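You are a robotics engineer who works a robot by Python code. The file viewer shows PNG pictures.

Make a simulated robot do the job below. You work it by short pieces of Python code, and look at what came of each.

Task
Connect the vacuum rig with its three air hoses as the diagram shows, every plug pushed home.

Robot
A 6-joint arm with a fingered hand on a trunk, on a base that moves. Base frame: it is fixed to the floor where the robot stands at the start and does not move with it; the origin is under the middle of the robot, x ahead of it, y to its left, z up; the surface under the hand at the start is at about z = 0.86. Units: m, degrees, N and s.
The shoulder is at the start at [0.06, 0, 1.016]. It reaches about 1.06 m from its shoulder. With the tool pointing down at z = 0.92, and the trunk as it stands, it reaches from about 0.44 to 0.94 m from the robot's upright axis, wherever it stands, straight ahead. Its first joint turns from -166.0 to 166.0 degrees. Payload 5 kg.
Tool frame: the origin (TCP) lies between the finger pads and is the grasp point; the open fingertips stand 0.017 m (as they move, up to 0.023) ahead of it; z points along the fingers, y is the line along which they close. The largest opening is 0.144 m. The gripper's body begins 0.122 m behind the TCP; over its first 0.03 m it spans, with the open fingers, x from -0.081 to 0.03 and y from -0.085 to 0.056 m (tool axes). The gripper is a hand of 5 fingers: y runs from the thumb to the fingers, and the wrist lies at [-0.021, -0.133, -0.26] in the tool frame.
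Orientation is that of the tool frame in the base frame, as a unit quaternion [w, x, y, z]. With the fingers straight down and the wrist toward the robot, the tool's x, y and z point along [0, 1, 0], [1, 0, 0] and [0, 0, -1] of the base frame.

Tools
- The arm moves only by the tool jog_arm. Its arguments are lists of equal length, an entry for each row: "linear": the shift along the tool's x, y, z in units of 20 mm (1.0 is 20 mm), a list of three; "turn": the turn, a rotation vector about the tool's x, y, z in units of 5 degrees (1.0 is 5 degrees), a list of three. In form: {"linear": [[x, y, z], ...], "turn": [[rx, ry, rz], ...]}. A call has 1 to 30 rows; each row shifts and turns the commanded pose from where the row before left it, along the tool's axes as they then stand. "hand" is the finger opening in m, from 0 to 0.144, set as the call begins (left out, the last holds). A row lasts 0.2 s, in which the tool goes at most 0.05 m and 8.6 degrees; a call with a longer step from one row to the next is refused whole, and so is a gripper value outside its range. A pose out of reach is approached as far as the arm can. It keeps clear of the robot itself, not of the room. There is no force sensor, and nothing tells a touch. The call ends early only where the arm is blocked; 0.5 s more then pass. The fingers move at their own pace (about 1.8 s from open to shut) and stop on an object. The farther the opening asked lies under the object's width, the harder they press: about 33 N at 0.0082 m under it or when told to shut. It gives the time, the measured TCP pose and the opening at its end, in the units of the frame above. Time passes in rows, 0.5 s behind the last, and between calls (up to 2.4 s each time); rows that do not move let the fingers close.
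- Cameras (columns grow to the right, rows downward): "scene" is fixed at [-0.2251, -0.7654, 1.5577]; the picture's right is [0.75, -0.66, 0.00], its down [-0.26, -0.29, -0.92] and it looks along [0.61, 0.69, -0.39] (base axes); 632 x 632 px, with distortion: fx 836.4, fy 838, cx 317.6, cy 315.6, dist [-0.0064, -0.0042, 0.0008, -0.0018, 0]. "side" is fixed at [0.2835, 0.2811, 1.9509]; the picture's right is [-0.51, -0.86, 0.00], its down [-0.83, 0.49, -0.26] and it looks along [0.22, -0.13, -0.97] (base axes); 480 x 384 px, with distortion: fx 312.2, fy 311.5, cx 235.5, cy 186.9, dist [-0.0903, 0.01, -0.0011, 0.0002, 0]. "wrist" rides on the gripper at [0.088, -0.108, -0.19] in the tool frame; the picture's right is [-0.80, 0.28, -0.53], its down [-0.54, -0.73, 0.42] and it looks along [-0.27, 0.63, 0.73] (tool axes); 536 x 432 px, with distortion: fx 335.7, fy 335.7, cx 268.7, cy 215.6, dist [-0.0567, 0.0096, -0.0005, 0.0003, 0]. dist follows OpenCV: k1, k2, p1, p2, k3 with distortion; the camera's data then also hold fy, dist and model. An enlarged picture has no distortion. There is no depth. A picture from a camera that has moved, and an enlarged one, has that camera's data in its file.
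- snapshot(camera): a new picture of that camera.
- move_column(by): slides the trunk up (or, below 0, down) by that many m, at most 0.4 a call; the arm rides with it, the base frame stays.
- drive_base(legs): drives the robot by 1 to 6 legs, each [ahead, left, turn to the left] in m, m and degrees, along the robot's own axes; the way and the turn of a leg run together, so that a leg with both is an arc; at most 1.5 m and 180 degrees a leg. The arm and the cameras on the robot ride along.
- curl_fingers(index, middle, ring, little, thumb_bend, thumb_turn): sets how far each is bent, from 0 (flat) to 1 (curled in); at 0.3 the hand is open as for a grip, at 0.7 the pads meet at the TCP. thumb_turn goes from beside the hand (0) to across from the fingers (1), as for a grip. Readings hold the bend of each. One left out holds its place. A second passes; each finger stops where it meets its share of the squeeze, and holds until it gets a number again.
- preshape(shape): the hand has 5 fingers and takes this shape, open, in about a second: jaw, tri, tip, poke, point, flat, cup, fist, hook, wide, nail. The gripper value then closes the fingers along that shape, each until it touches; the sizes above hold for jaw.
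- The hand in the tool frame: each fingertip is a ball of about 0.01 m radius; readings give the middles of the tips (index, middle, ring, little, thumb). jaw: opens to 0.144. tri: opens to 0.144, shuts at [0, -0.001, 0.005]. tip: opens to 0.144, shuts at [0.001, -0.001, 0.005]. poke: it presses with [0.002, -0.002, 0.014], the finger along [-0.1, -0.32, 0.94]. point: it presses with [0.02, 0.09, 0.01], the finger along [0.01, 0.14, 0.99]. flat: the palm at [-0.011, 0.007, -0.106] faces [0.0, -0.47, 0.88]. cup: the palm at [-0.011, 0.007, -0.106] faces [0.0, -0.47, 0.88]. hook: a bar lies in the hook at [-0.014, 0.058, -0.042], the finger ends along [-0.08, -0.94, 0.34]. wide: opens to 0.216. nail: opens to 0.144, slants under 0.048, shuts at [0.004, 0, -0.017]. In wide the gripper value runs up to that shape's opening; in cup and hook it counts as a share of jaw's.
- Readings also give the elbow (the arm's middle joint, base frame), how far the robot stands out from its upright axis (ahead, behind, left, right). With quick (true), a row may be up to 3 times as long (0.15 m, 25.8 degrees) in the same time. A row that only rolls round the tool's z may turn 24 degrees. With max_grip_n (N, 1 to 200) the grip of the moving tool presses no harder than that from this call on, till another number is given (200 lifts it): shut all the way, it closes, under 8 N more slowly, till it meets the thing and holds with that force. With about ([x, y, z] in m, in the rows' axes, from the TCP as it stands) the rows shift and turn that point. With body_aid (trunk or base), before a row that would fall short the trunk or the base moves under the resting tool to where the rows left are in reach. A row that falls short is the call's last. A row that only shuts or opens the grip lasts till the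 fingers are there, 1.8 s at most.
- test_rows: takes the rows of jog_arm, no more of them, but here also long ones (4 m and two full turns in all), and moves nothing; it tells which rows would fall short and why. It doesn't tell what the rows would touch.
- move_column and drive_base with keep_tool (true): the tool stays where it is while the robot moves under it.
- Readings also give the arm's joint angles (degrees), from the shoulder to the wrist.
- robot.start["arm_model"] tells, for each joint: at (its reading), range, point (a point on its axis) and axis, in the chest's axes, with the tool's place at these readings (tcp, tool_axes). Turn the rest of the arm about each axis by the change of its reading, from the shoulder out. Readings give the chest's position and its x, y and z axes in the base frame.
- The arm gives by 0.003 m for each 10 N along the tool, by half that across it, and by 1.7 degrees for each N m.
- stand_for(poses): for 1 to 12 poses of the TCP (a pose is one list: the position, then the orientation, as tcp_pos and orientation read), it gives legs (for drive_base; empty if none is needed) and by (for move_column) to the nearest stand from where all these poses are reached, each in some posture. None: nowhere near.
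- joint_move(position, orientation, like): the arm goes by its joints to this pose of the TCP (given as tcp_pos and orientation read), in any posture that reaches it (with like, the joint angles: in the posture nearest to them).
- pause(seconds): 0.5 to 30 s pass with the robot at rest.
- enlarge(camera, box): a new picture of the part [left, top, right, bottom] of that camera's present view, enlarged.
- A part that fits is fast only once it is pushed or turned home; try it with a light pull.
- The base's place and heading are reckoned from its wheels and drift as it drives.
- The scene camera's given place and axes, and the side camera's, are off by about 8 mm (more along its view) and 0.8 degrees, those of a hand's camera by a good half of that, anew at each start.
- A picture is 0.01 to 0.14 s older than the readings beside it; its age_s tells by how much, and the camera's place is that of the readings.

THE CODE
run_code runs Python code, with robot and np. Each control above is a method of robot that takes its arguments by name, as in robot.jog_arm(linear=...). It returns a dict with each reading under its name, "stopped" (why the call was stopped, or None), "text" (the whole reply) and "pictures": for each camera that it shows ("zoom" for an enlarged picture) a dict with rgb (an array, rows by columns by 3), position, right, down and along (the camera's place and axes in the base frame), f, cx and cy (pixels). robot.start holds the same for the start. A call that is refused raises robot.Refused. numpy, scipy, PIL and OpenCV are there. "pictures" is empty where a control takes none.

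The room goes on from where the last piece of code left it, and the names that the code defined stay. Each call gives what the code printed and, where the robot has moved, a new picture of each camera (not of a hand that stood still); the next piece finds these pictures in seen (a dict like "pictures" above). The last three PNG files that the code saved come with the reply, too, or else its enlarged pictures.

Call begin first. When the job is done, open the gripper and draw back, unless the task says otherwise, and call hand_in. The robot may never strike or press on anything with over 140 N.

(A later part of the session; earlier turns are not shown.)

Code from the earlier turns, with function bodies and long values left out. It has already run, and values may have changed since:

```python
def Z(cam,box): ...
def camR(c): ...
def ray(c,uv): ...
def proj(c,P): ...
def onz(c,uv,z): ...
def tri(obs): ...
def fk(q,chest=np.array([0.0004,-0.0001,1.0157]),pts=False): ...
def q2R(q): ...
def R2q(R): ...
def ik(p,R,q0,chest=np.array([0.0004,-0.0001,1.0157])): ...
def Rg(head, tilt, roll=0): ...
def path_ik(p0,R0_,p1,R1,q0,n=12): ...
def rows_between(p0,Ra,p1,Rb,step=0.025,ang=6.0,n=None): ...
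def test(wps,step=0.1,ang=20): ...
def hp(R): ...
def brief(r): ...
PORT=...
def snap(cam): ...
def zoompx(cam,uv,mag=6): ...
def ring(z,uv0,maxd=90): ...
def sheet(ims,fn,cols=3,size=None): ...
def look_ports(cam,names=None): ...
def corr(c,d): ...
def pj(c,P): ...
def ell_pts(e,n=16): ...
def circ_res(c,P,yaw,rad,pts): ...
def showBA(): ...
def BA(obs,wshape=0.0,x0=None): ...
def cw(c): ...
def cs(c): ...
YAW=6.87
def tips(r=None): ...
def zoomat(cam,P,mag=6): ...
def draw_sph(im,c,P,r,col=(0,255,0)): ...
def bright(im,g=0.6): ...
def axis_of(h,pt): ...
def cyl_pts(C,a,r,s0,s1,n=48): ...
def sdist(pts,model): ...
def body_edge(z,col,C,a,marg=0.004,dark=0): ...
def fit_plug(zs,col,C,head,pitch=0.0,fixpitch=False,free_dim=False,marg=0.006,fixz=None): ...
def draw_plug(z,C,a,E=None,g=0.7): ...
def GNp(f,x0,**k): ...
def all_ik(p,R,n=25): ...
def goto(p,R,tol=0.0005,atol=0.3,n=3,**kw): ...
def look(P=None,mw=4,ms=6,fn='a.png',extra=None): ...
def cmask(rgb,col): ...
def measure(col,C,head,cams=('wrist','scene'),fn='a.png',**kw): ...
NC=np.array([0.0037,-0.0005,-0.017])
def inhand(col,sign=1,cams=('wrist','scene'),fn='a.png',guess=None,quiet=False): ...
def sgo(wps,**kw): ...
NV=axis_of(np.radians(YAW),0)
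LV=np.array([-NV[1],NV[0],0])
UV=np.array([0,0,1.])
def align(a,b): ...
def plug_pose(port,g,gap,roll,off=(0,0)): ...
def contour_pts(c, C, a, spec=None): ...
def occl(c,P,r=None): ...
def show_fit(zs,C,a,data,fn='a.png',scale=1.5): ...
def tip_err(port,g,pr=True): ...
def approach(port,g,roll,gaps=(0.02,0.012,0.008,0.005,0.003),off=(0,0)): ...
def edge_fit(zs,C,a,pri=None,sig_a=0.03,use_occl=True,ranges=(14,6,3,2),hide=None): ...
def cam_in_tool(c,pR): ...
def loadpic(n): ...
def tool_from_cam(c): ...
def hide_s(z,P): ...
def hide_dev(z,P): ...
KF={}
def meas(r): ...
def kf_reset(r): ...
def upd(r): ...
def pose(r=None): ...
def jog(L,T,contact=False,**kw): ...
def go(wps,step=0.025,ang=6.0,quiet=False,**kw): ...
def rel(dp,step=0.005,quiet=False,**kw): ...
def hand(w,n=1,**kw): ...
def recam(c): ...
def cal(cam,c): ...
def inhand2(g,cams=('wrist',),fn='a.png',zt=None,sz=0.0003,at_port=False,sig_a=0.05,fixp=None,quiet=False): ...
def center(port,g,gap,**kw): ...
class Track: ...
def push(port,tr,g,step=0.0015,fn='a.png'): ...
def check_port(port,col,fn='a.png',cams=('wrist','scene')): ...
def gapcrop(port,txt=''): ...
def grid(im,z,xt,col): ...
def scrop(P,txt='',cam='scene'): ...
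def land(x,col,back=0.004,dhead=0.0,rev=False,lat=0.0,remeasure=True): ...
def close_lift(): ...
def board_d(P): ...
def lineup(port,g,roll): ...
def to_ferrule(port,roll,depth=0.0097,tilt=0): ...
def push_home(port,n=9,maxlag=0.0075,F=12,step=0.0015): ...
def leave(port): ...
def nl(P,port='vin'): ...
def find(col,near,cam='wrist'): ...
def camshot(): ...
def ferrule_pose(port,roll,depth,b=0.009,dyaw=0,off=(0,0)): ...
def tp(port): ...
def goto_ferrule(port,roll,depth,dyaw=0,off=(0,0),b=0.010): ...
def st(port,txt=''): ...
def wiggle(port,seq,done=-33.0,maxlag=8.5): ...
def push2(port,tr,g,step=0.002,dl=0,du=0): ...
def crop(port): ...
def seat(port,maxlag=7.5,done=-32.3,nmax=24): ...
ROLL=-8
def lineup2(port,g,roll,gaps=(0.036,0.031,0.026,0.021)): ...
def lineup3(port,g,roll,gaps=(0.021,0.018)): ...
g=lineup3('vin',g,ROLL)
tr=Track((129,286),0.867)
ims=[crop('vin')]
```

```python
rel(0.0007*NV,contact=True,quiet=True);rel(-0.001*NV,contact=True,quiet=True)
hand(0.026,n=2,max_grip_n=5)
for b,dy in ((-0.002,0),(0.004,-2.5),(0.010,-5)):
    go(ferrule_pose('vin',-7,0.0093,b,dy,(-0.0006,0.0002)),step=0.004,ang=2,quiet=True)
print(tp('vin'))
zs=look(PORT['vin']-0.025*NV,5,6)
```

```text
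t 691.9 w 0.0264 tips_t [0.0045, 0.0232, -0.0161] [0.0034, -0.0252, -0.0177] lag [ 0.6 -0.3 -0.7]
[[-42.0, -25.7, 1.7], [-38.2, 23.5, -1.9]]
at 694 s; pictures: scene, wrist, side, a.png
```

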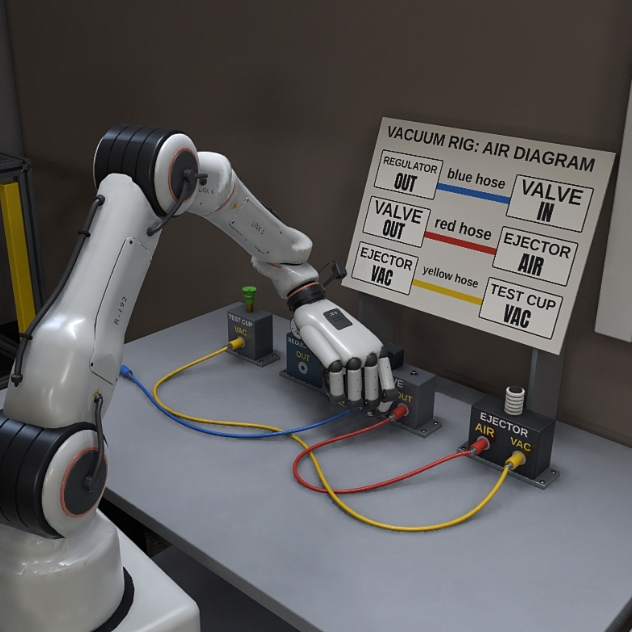

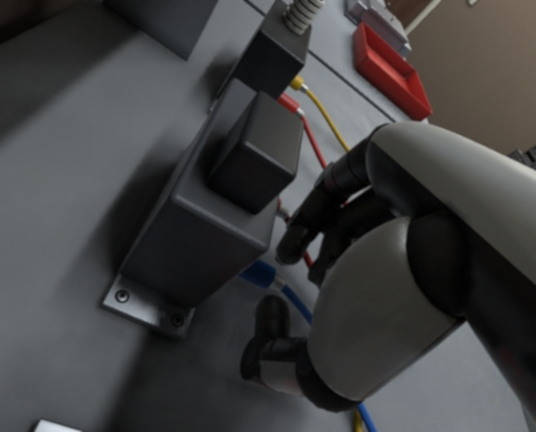

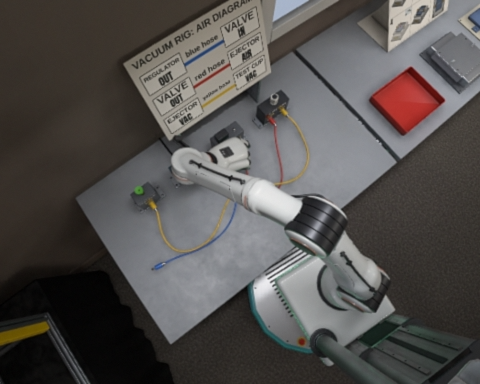

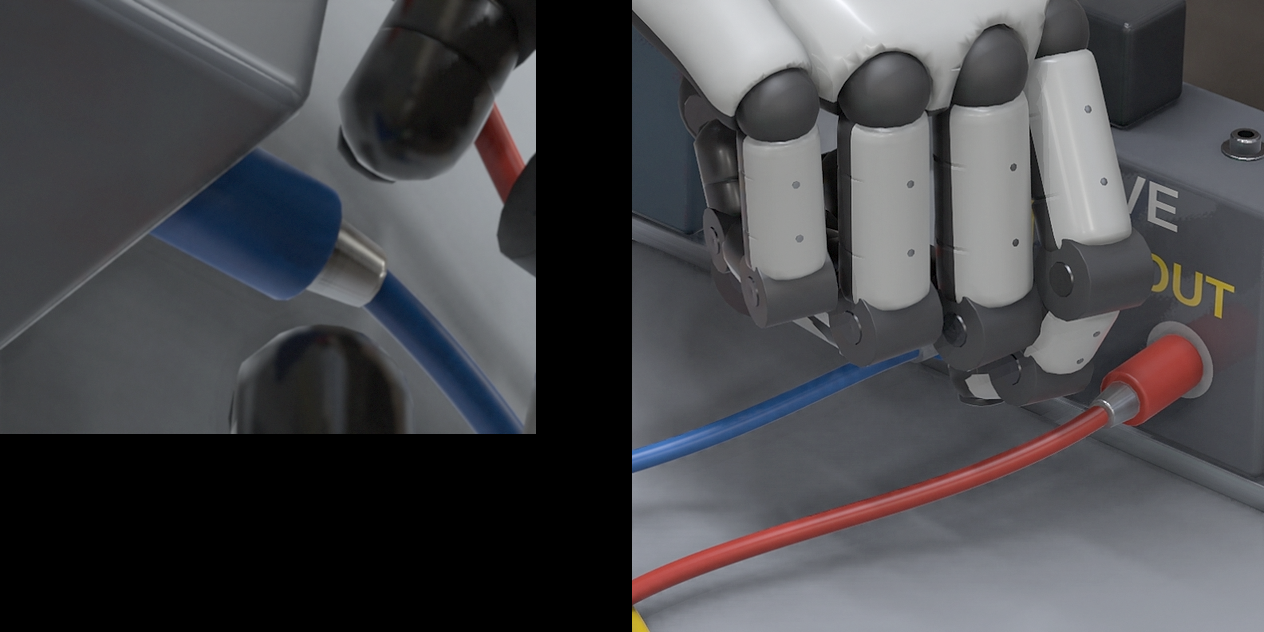

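```python
hand(0.0,n=4,max_grip_n=8);hand(0.0,n=2,max_grip_n=12)
bn=seat('vin',nmax=18)
zs=look(PORT['vin']-0.03*NV,5,6)
```

```text
t 696.5 w 0.0036 tips_t [0.0054, 0.0096, -0.0158] [0.0032, -0.0154, -0.0181] lag [-0.1  0.  -0.5]
t 697.1 w 0.0036 tips_t [0.0054, 0.0096, -0.0158] [0.0032, -0.0154, -0.0181] lag [-0.3 -0.  -0.6]
 lag [-0.3  0.  -0.6] pinch n -40.1 tips [[-39.3, -11.3, 0.3], [-39.3, 13.9, -0.5]] w 0.0036
(1.5, 0, 0) lag [-0.5 -0.6 -0.3] pinch n -38.8 tips [[-38.0, -11.9, 0.5], [-39.0, 14.3, -0.3]] w 0.0035
(1.5, 0, 0) lag [-2.1 -0.5 -0.4] pinch n -38.8 tips [[-37.8, -12.3, -0.4], [-38.9, 13.3, -0.6]] w 0.002
(1.5, 0, 0) lag [-2.7 -1.   0.6] pinch n -38.0 tips [[-36.8, -12.7, 1.7], [-38.0, 12.9, 0.4]] w 0.0021
(1.5, 0, 0) lag [-3.8 -0.7 -0.8] pinch n -37.6 tips [[-37.2, -12.4, 0.8], [-37.6, 13.1, -1.0]] w 0.0021
(0.8, 0, -0.8) lag [-4.6 -0.4 -0.1] pinch n -37.6 tips [[-37.2, -12.1, 0.7], [-37.6, 13.4, -1.1]] w 0.0021
(0.8, 0.8, 0) lag [-5.8 -1.   0.3] pinch n -37.9 tips [[-37.7, -12.5, -0.4], [-38.0, 13.6, -0.7]] w 0.0021
(0.8, 0, 0.8) lag [-5.5 -1.2 -0.7] pinch n -36.9 tips [[-36.6, -12.7, -0.6], [-38.4, 12.9, -0.7]] w 0.0021
(0.8, 0, 0.8) lag [-5.5 -0.6 -1.1] pinch n -36.0 tips [[-35.7, -12.0, -0.2], [-37.6, 13.5, -0.3]] w 0.0021
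(0.8, -0.8, 0) lag [-5.8 -0.1 -1.5] pinch n -35.5 tips [[-35.3, -12.4, -0.6], [-37.1, 13.2, -0.7]] w 0.0021
(0.8, -0.8, 0) lag [-3.9  0.4 -1. ] pinch n -32.8 tips [[-32.5, -12.7, -0.1], [-34.4, 12.9, -0.2]] w 0.0021
(0.8, 0, -0.8) lag [-5.   0.3 -1.2] pinch n -33.2 tips [[-33.0, -12.3, -0.2], [-34.8, 12.7, -1.2]] w 0.002
(0.8, 0.8, 0) lag [-5.3 -0.3 -1.2] pinch n -32.7 tips [[-32.4, -11.8, -1.2], [-34.3, 13.0, -1.1]] w 0.002
(0.8, 0, -0.8) lag [-6.1 -0.3 -0.4] pinch n -32.7 tips [[-32.3, -11.8, -1.2], [-34.3, 13.0, -1.2]] w 0.002
(0.8, 0.8, 0) lag [-5.3 -0.9 -0.5] pinch n -31.0 tips [[-30.7, -11.6, -1.3], [-32.6, 13.2, -1.3]] w 0.002
at 704 s; pictures: scene, wrist, side, a.png
```

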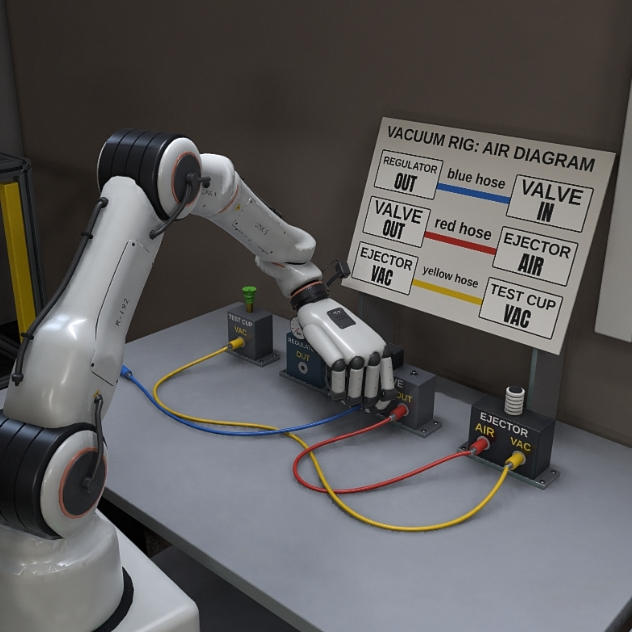

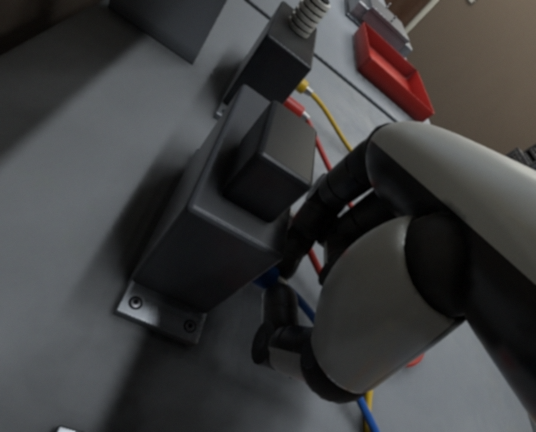

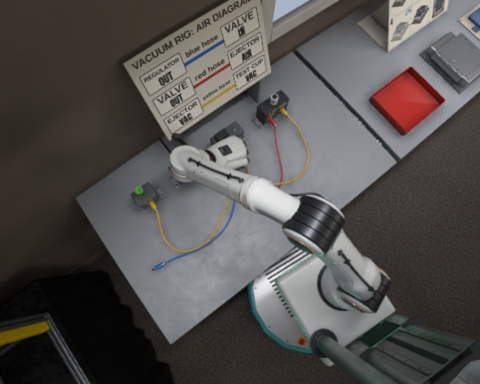

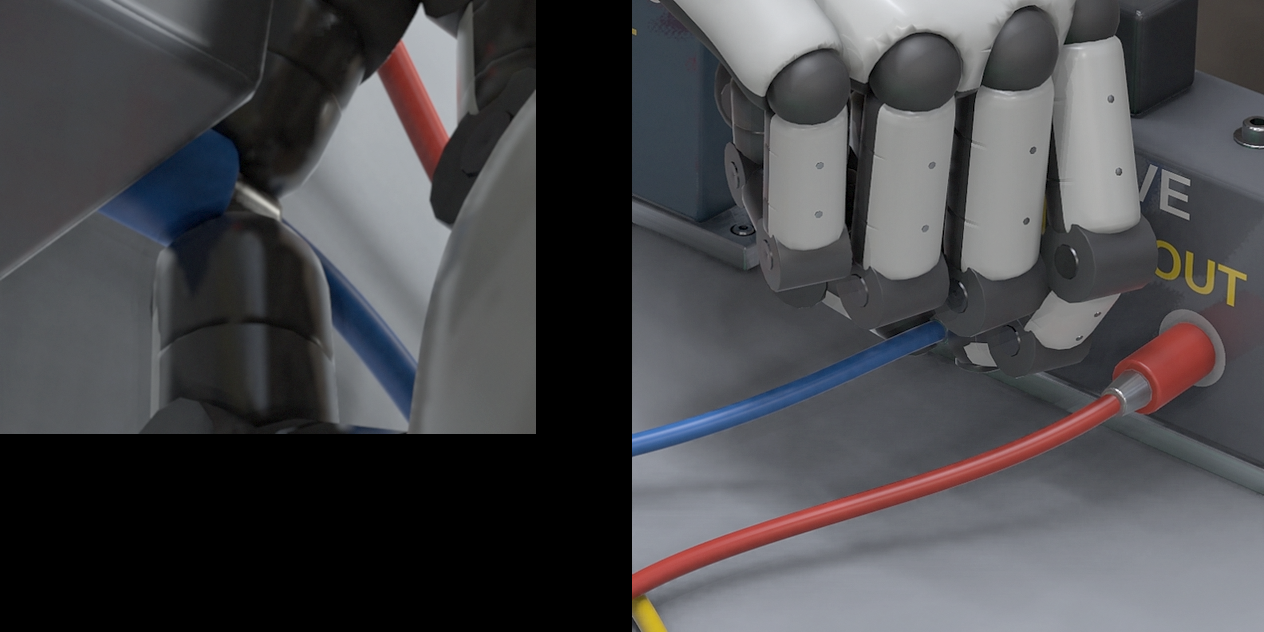

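```python
leave('vin')
sgo((PORT['vin']-0.14*NV+0.08*UV+0.03*LV,Rg(YAW,20)),step=0.015)
zs=check_port('vin','b')
```

```text
t 706.4 w 0.0325 tips_t [0.0027, 0.0266, -0.0159] [0.0032, -0.0274, -0.0178] lag [ 0.7 -0.3 -1.3]
t 711.4 p [0.5207 0.1116 0.9763] h/t/r [ 6.8  20.05  0.03] w 0.0325 J [-34, 1, 0, 123, -68, 78, 126] chestz 1.064 
   lag mm [-0.9 -0.5  0.5]
vin front face n,l,u mm [-0.8  0.  -0.3] [7.  1.3] [173, 106]
at 711 s; pictures: scene, wrist, side, a.png
```

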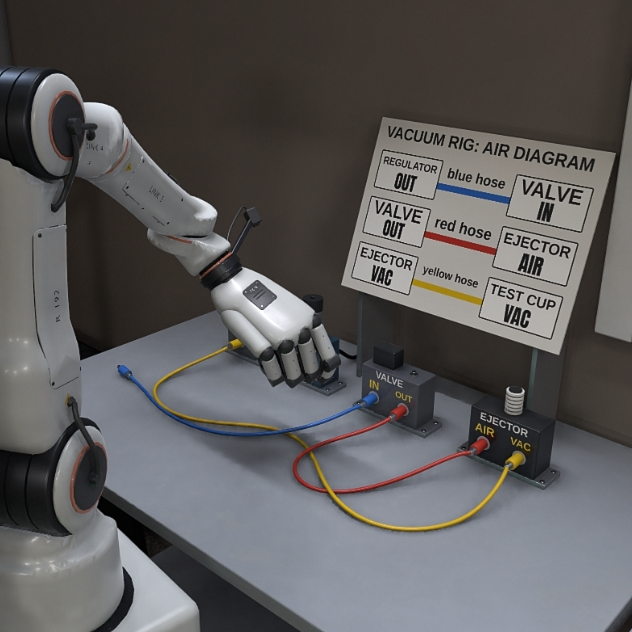

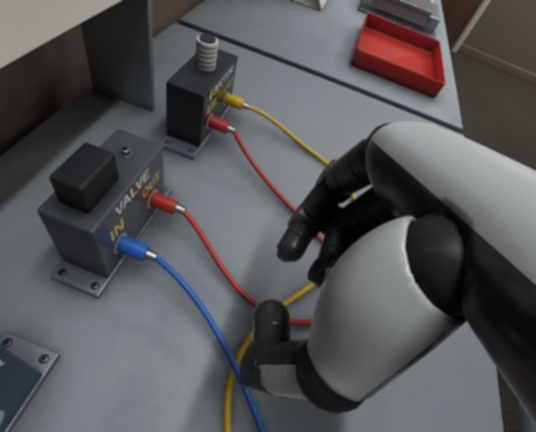

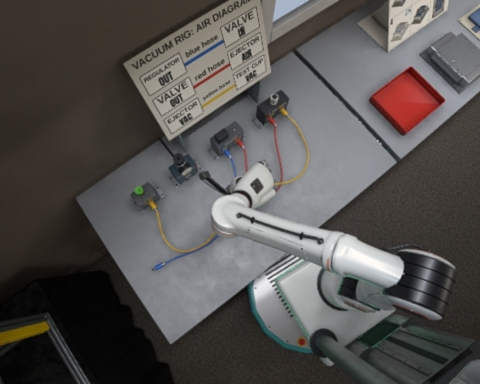

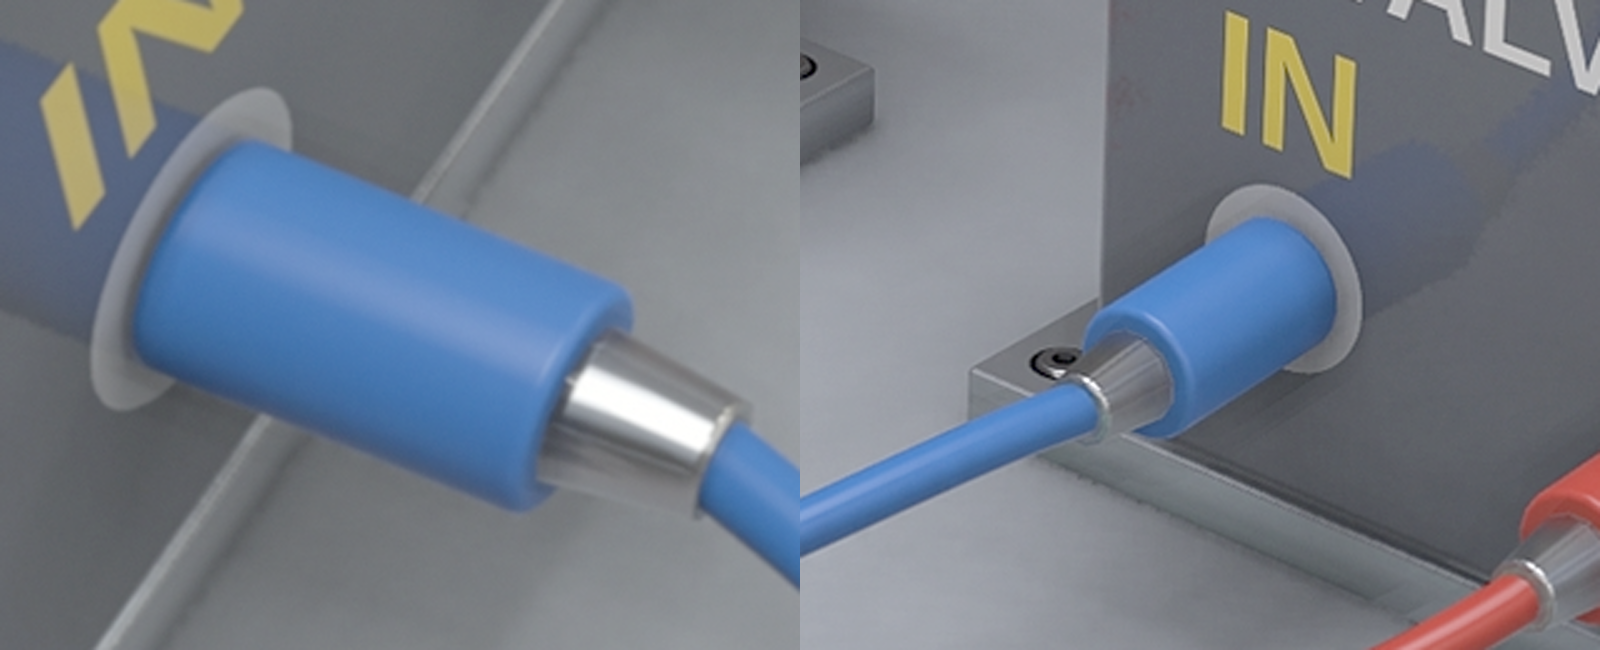

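```python
C=onz(cs(seen['scene']),(124,371),0.868);print(C,onz(cal('side',seen['side']),(157,266),0.868))
sgo([(np.array([0.48,0.28,0.99]),Rg(45,10)),(np.array([0.43,0.44,0.94]),Rg(90,5))],step=0.025)
C=find('b',C);print(C)
x1=measure('b',C,100,fixpitch=True,fixz=0.8678)
```

```text
[0.4231 0.4999 0.868 ] [0.4314 0.5039 0.868 ]
t 715.1 p [0.4294 0.4393 0.9407] h/t/r [90.17  4.81 -0.12] w 0.0325 J [-59, 10, 0, 115, -60, 47, 82] chestz 1.0632 
   lag mm [-0.6 -0.7  0.8]
[0.424  0.4999 0.868 ]
b C [0.4236 0.4972 0.8678] head,pitch [85.6 -0. ] n [205, 86]
at 715 s; pictures: scene, wrist, side, a.png
```

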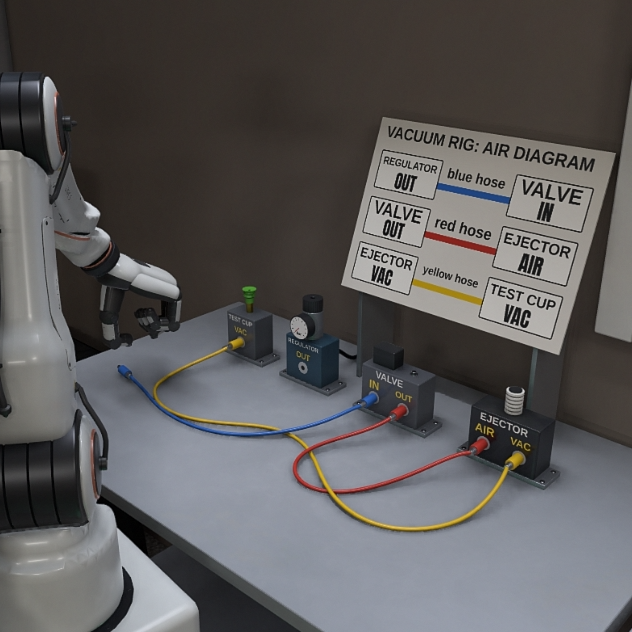

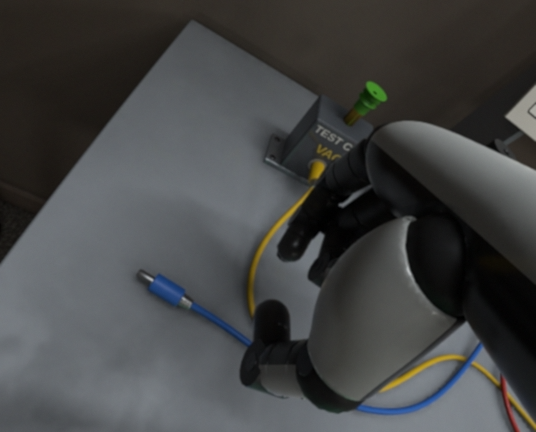

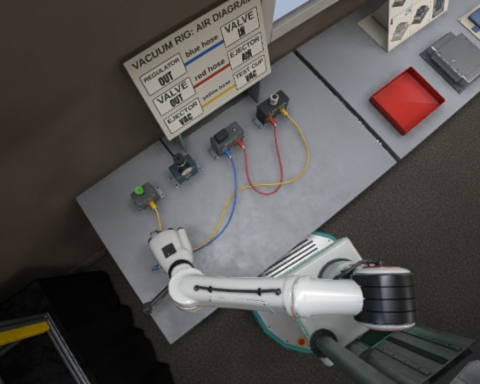

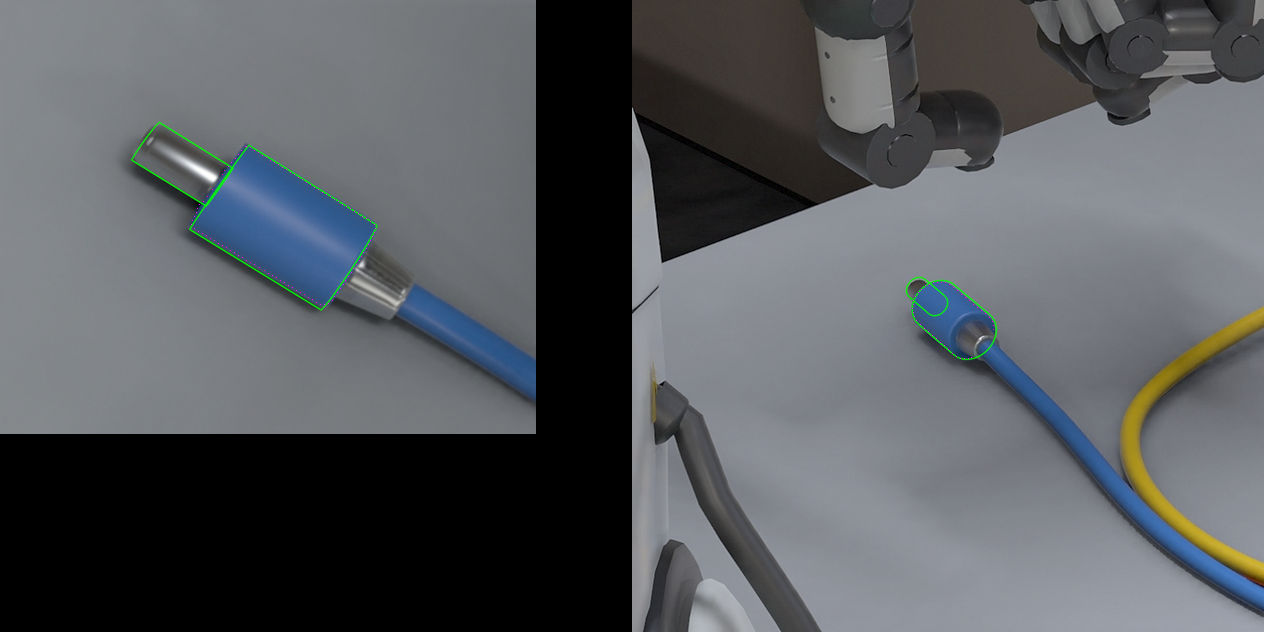

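```python
def land_t(x,tilt,back=0.0045):
    def aim(x):
        h=np.degrees(x[3]);a=axis_of(x[3],0);C=x[:3]-back*a;C[2]=0.873
        return C,Rg(h,tilt,0)
    C,R=aim(x)
    t=test([(C+[0,0,0.035]-R@NC,R),(C+[0,0,-0.004]-R@NC,R)],step=0.05,ang=10)
    if not t.startswith('every'): print(t);raise RuntimeError('unreachable')
    for h in (0.035,0.03,0.025): go((C+[0,0,h]-R@NC,R),quiet=True,step=0.015)
    z=zoomat('wrist',x[:3],6);(Cc,a),sd,data=edge_fit([z],np.r_[x[:2],0.8678],axis_of(x[3],0),pri=lambda Cc,aa:[(Cc[2]-0.8678)/0.0001,aa[2]/0.003],sig_a=0.1)
    x2=x.copy();x2[:3]=Cc;x2[3]=np.arctan2(a[1],a[0]);print('remeasured shift mm',((x2-x)[:2]*1000).round(1),'deg',np.degrees(x2[3]-x[3]).round(1),int(data[0][4].sum()))
    if np.linalg.norm((x2-x)[:2])<0.003 and data[0][4].sum()>25 and abs(x2[3]-x[3])<0.1: C,R=aim(x2)
    for h in (0.018,0.011,0.005): go((C+[0,0,h]-R@NC,R),quiet=True,step=0.007)
    rel([0,0,-0.0085],step=0.002,contact=True);print('tips',(tips()+KF['lag'])[[0,4]],'aim',C)
    return C
hand(0.028,n=2,max_grip_n=3)
C=land_t(x1,12,0.0055)
zs=look(C,4,6)
```

```text
t 716.2 w 0.0285 tips_t [0.0029, 0.0241, -0.0163] [0.0033, -0.0261, -0.0182] lag [ 0.2 -0.1  0.1]
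remeasured shift mm [-0.3  0.4] deg 0.8 63
t 722.6 p [0.4235 0.4919 0.8522] lag n,l,u mm [ 0.  -0.5  0.8] w 0.0294 tips_t [0.002, 0.025, -0.015] [0.0034, -0.0255, -0.0185]
tips [[0.4485 0.4887 0.868 ]
 [0.3981 0.4926 0.8717]] aim [0.4229 0.4921 0.873 ]
at 723 s; pictures: scene, wrist, side, a.png
```

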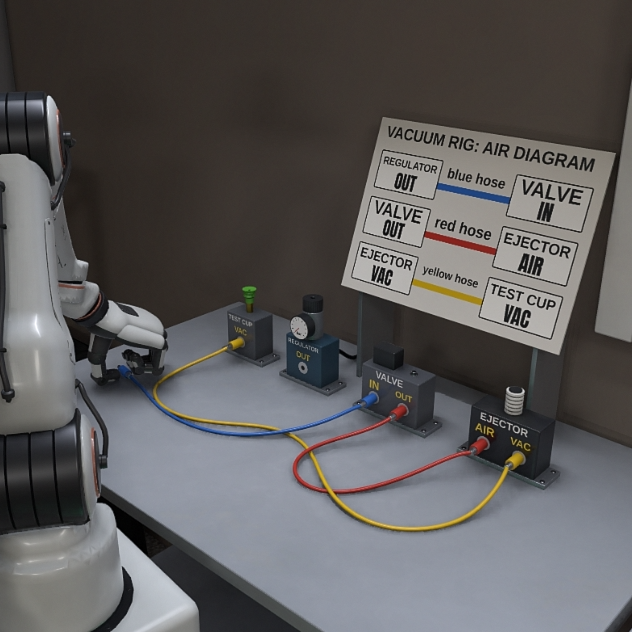

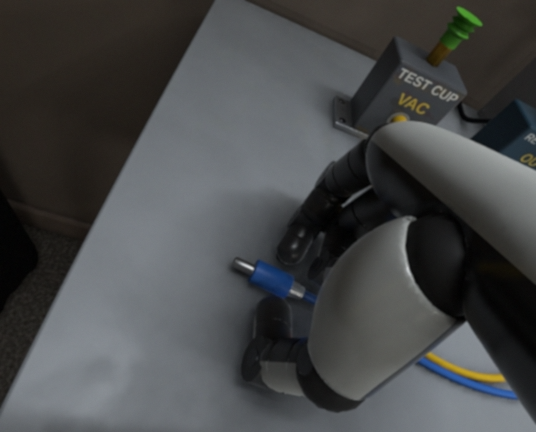

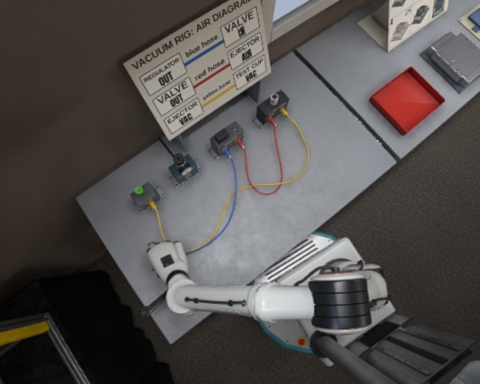

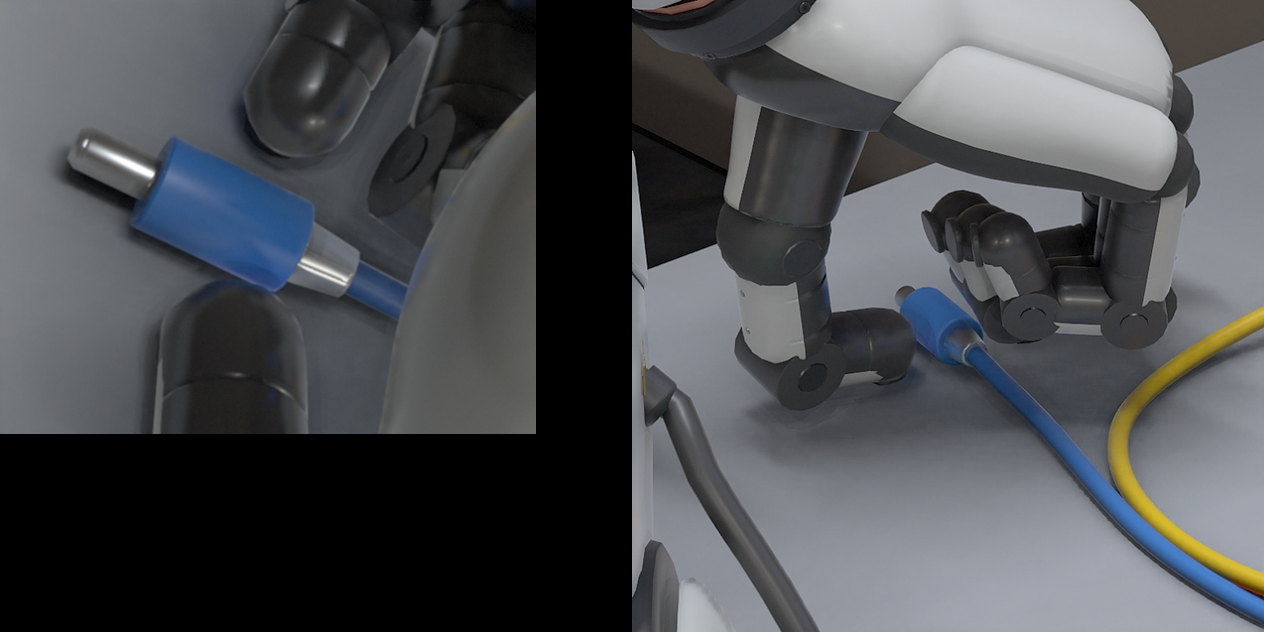

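```python
ok=close_lift();print(ok)
if ok:
    g=(np.array([0.009,-0.0,-0.0122]),np.array([0.978,0.0,0.208]))
    g=inhand2(g,sz=0.0006,sig_a=0.1);g=inhand2(g,sz=0.0006,sig_a=0.1,zt=-0.0122)
    zs=look(None,4,6,fn='b.png')
```

```text
t 723.3 w 0.0178 tips_t [0.0038, 0.017, -0.0159] [0.003, -0.0201, -0.0175] lag [ 0.1 -0.2  0.6]
w 0.01
t 726.4 p [0.4238 0.4922 0.87  ] lag n,l,u mm [0.  1.  0.6] w 0.0107 tips_t [0.0046, 0.0147, -0.0161] [0.0031, -0.0175, -0.0187]
t 727.3 w 0.0103 tips_t [0.0051, 0.0141, -0.0147] [0.0031, -0.0175, -0.0187] lag [ 0.2 -0.9 -0.3]
True
C_t [  9.3  -1.  -12.2] a_t [ 0.973 -0.038  0.229] tip_t [35.  -2.  -6.2] sd [0.29 0.13 0.49] [0.4 0.5] n [61]
C_t [  9.3  -1.  -12.2] a_t [ 0.972 -0.038  0.23 ] tip_t [35.  -2.  -6.2] sd [0.29 0.13 0.49] [0.4 0.5] n [61]
at 727 s; pictures: scene, wrist, side, a.png, b.png
```

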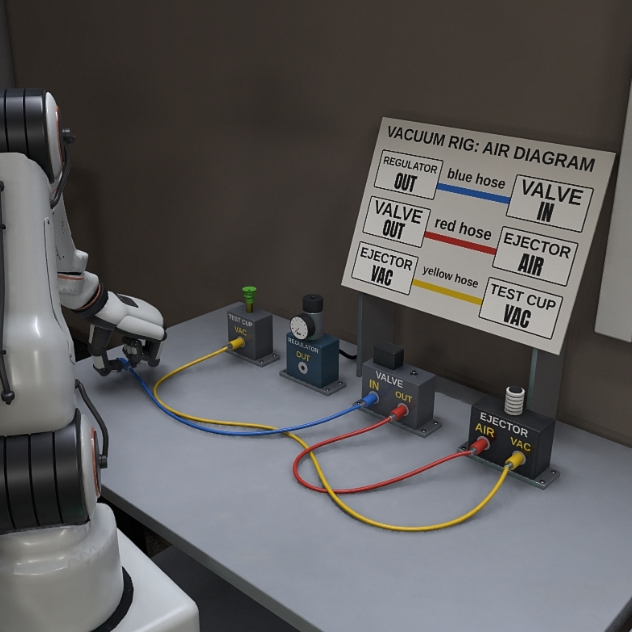

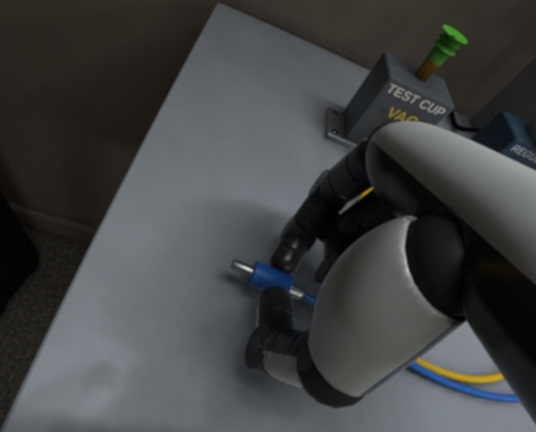

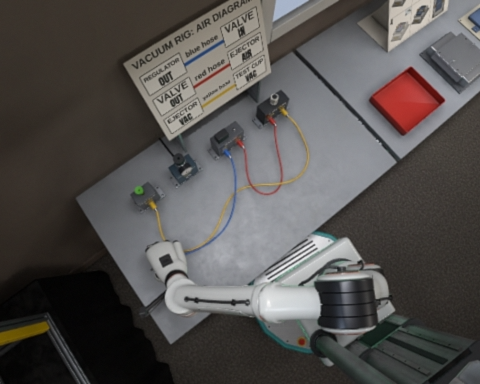

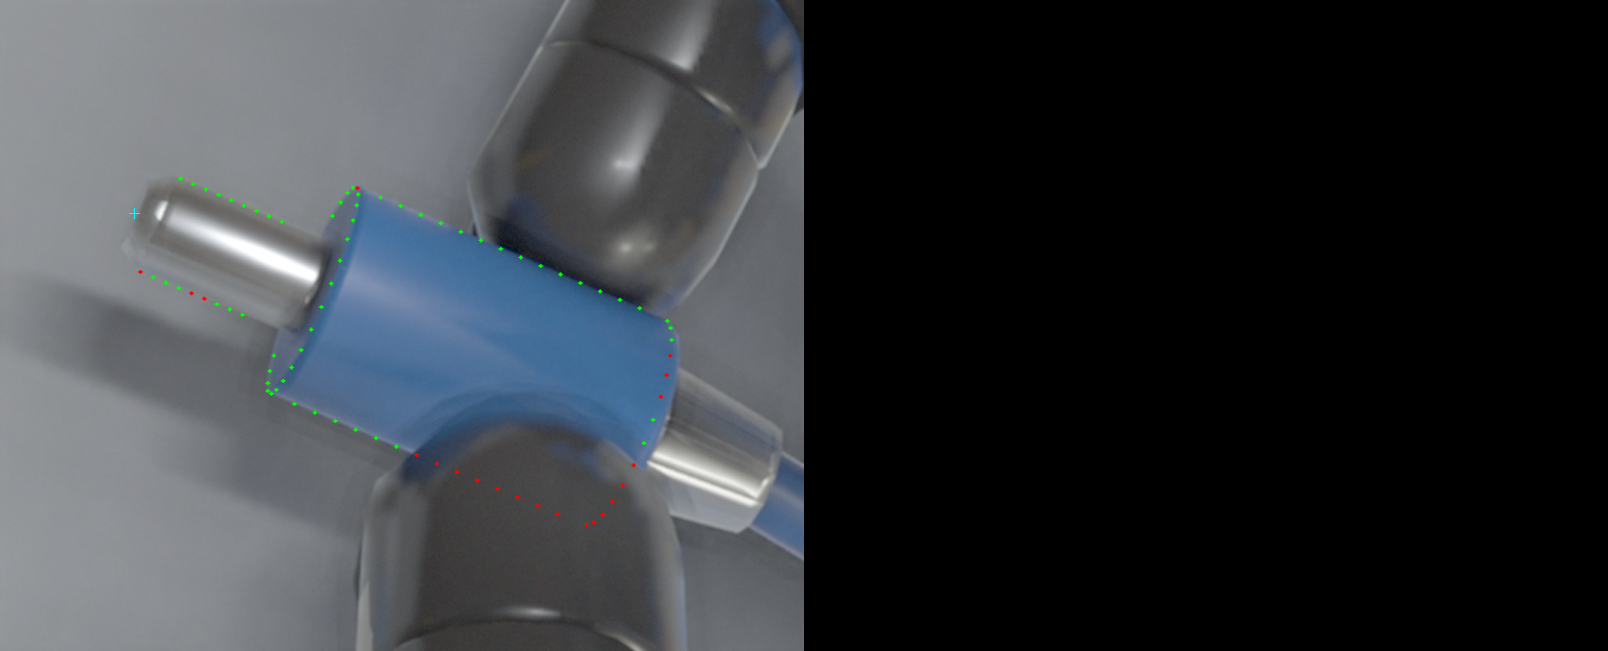

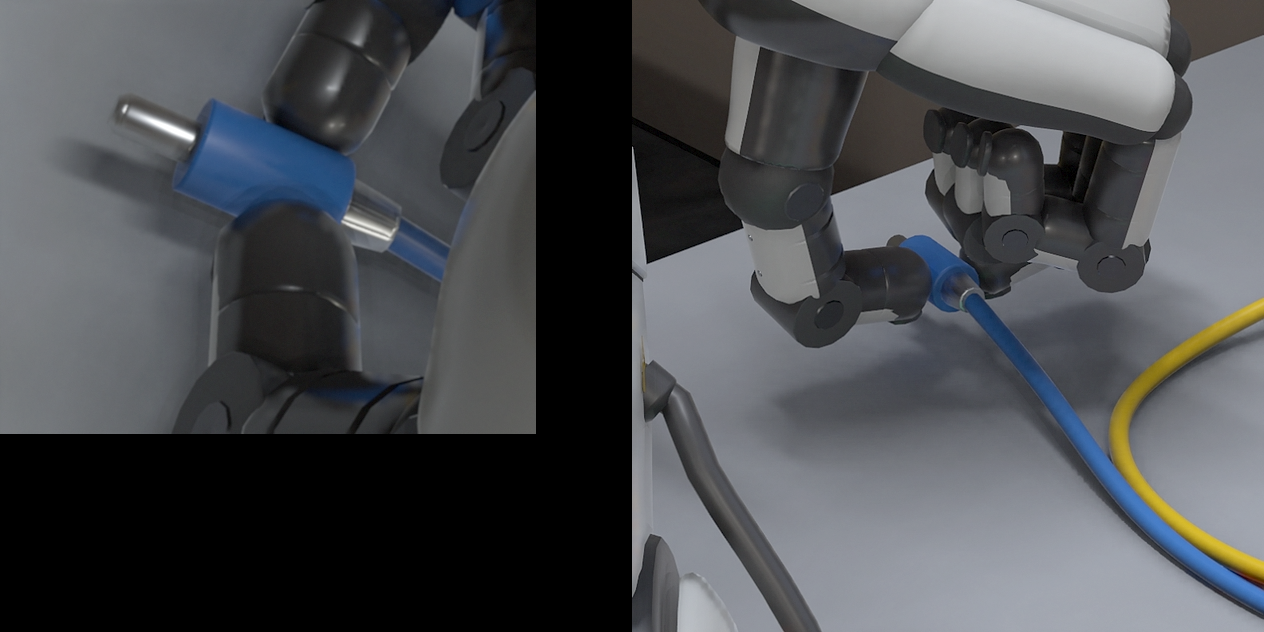

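```python
rel([0,0,0.045],step=0.007,quiet=True);z0=pose()[0][2]
sgo([(np.array([0.47,0.44,z0]),Rg(62,12,0)),(np.array([0.515,0.36,z0]),Rg(35,12,0)),(np.array([0.54,0.27,z0]),Rg(10,12,0))],step=0.008,ang=3)
g=inhand2(g,sz=0.0006,sig_a=0.1,zt=-0.0122)
```

```text
t 736.6 p [0.5411 0.2696 0.9136] h/t/r [10.24 12.1   0.32] w 0.0096 J [-45, 25, 0, 100, -63, 88, 120] chestz 1.0632 
   lag mm [ 0.1 -0.4 -0.4]
C_t [  9.2  -1.8 -12.4] a_t [0.959 0.031 0.28 ] tip_t [34.7 -1.  -5. ] sd [0.1  0.32 0.51] [0.5 0.8] n [61]
at 737 s; pictures: scene, wrist, side, a.png
```

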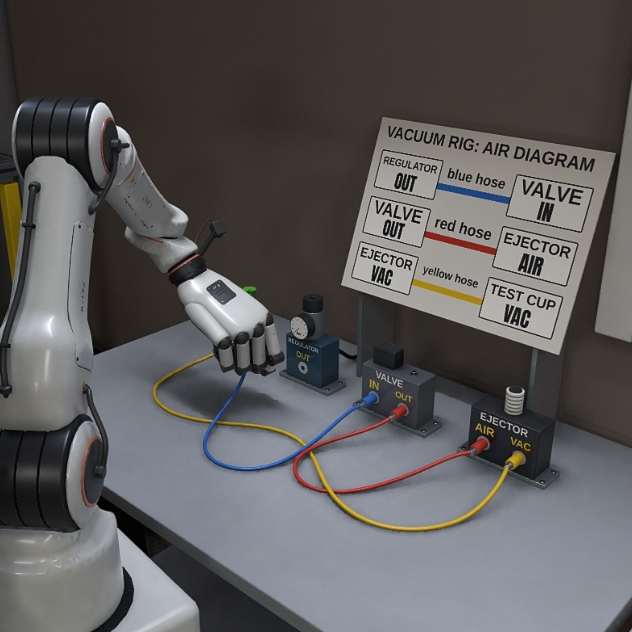

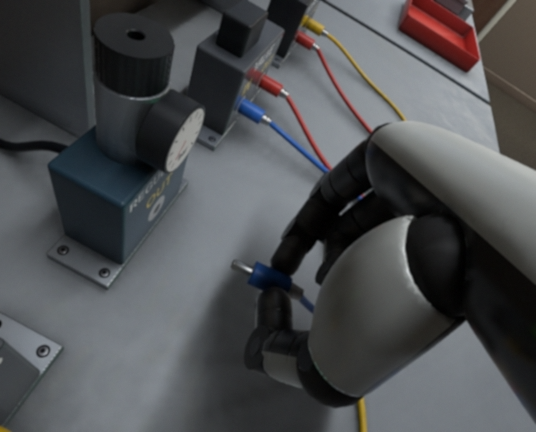

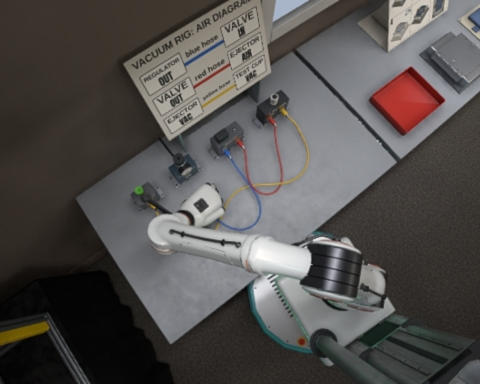

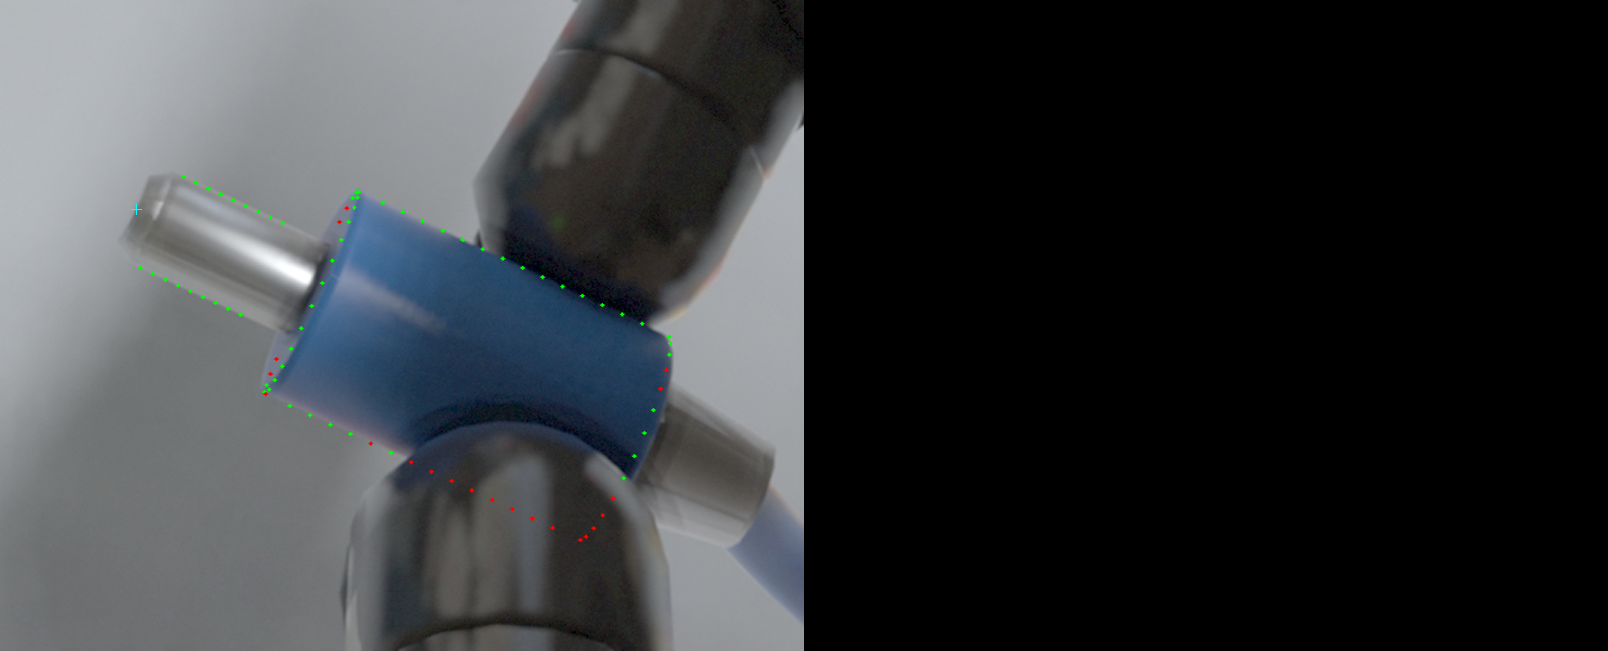

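```python
sgo((np.array([0.545,0.235,0.915]),Rg(-40,12,0)),step=0.008,ang=4)
g0=(np.array([0.0093,-0.0015,-0.0122]),np.array([0.975,0.0,0.22]))
gg=inhand2(g0,cams=('wrist','scene'),sz=0.01,sig_a=0.1);gg=inhand2(gg,cams=('wrist','scene'),sz=0.01,sig_a=0.1)
```

```text
t 739.6 p [0.5456 0.2355 0.915 ] h/t/r [-39.88  11.95  -0.24] w 0.0097 J [-37, 40, 0, 76, -60, 122, 131] chestz 1.0636 
   lag mm [0.8 0.6 0. ]
C_t [  9.2  -1.2 -12.1] a_t [ 0.967 -0.024  0.255] tip_t [34.9 -1.8 -5.3] sd [0.08 0.09 0.15] [0.3 0.5] n [64, 39]
C_t [  9.3  -1.3 -12.1] a_t [ 0.964 -0.019  0.266] tip_t [34.9 -1.8 -5.1] sd [0.09 0.09 0.16] [0.3 0.5] n [58, 41]
at 740 s; pictures: scene, wrist, side, a.png
```

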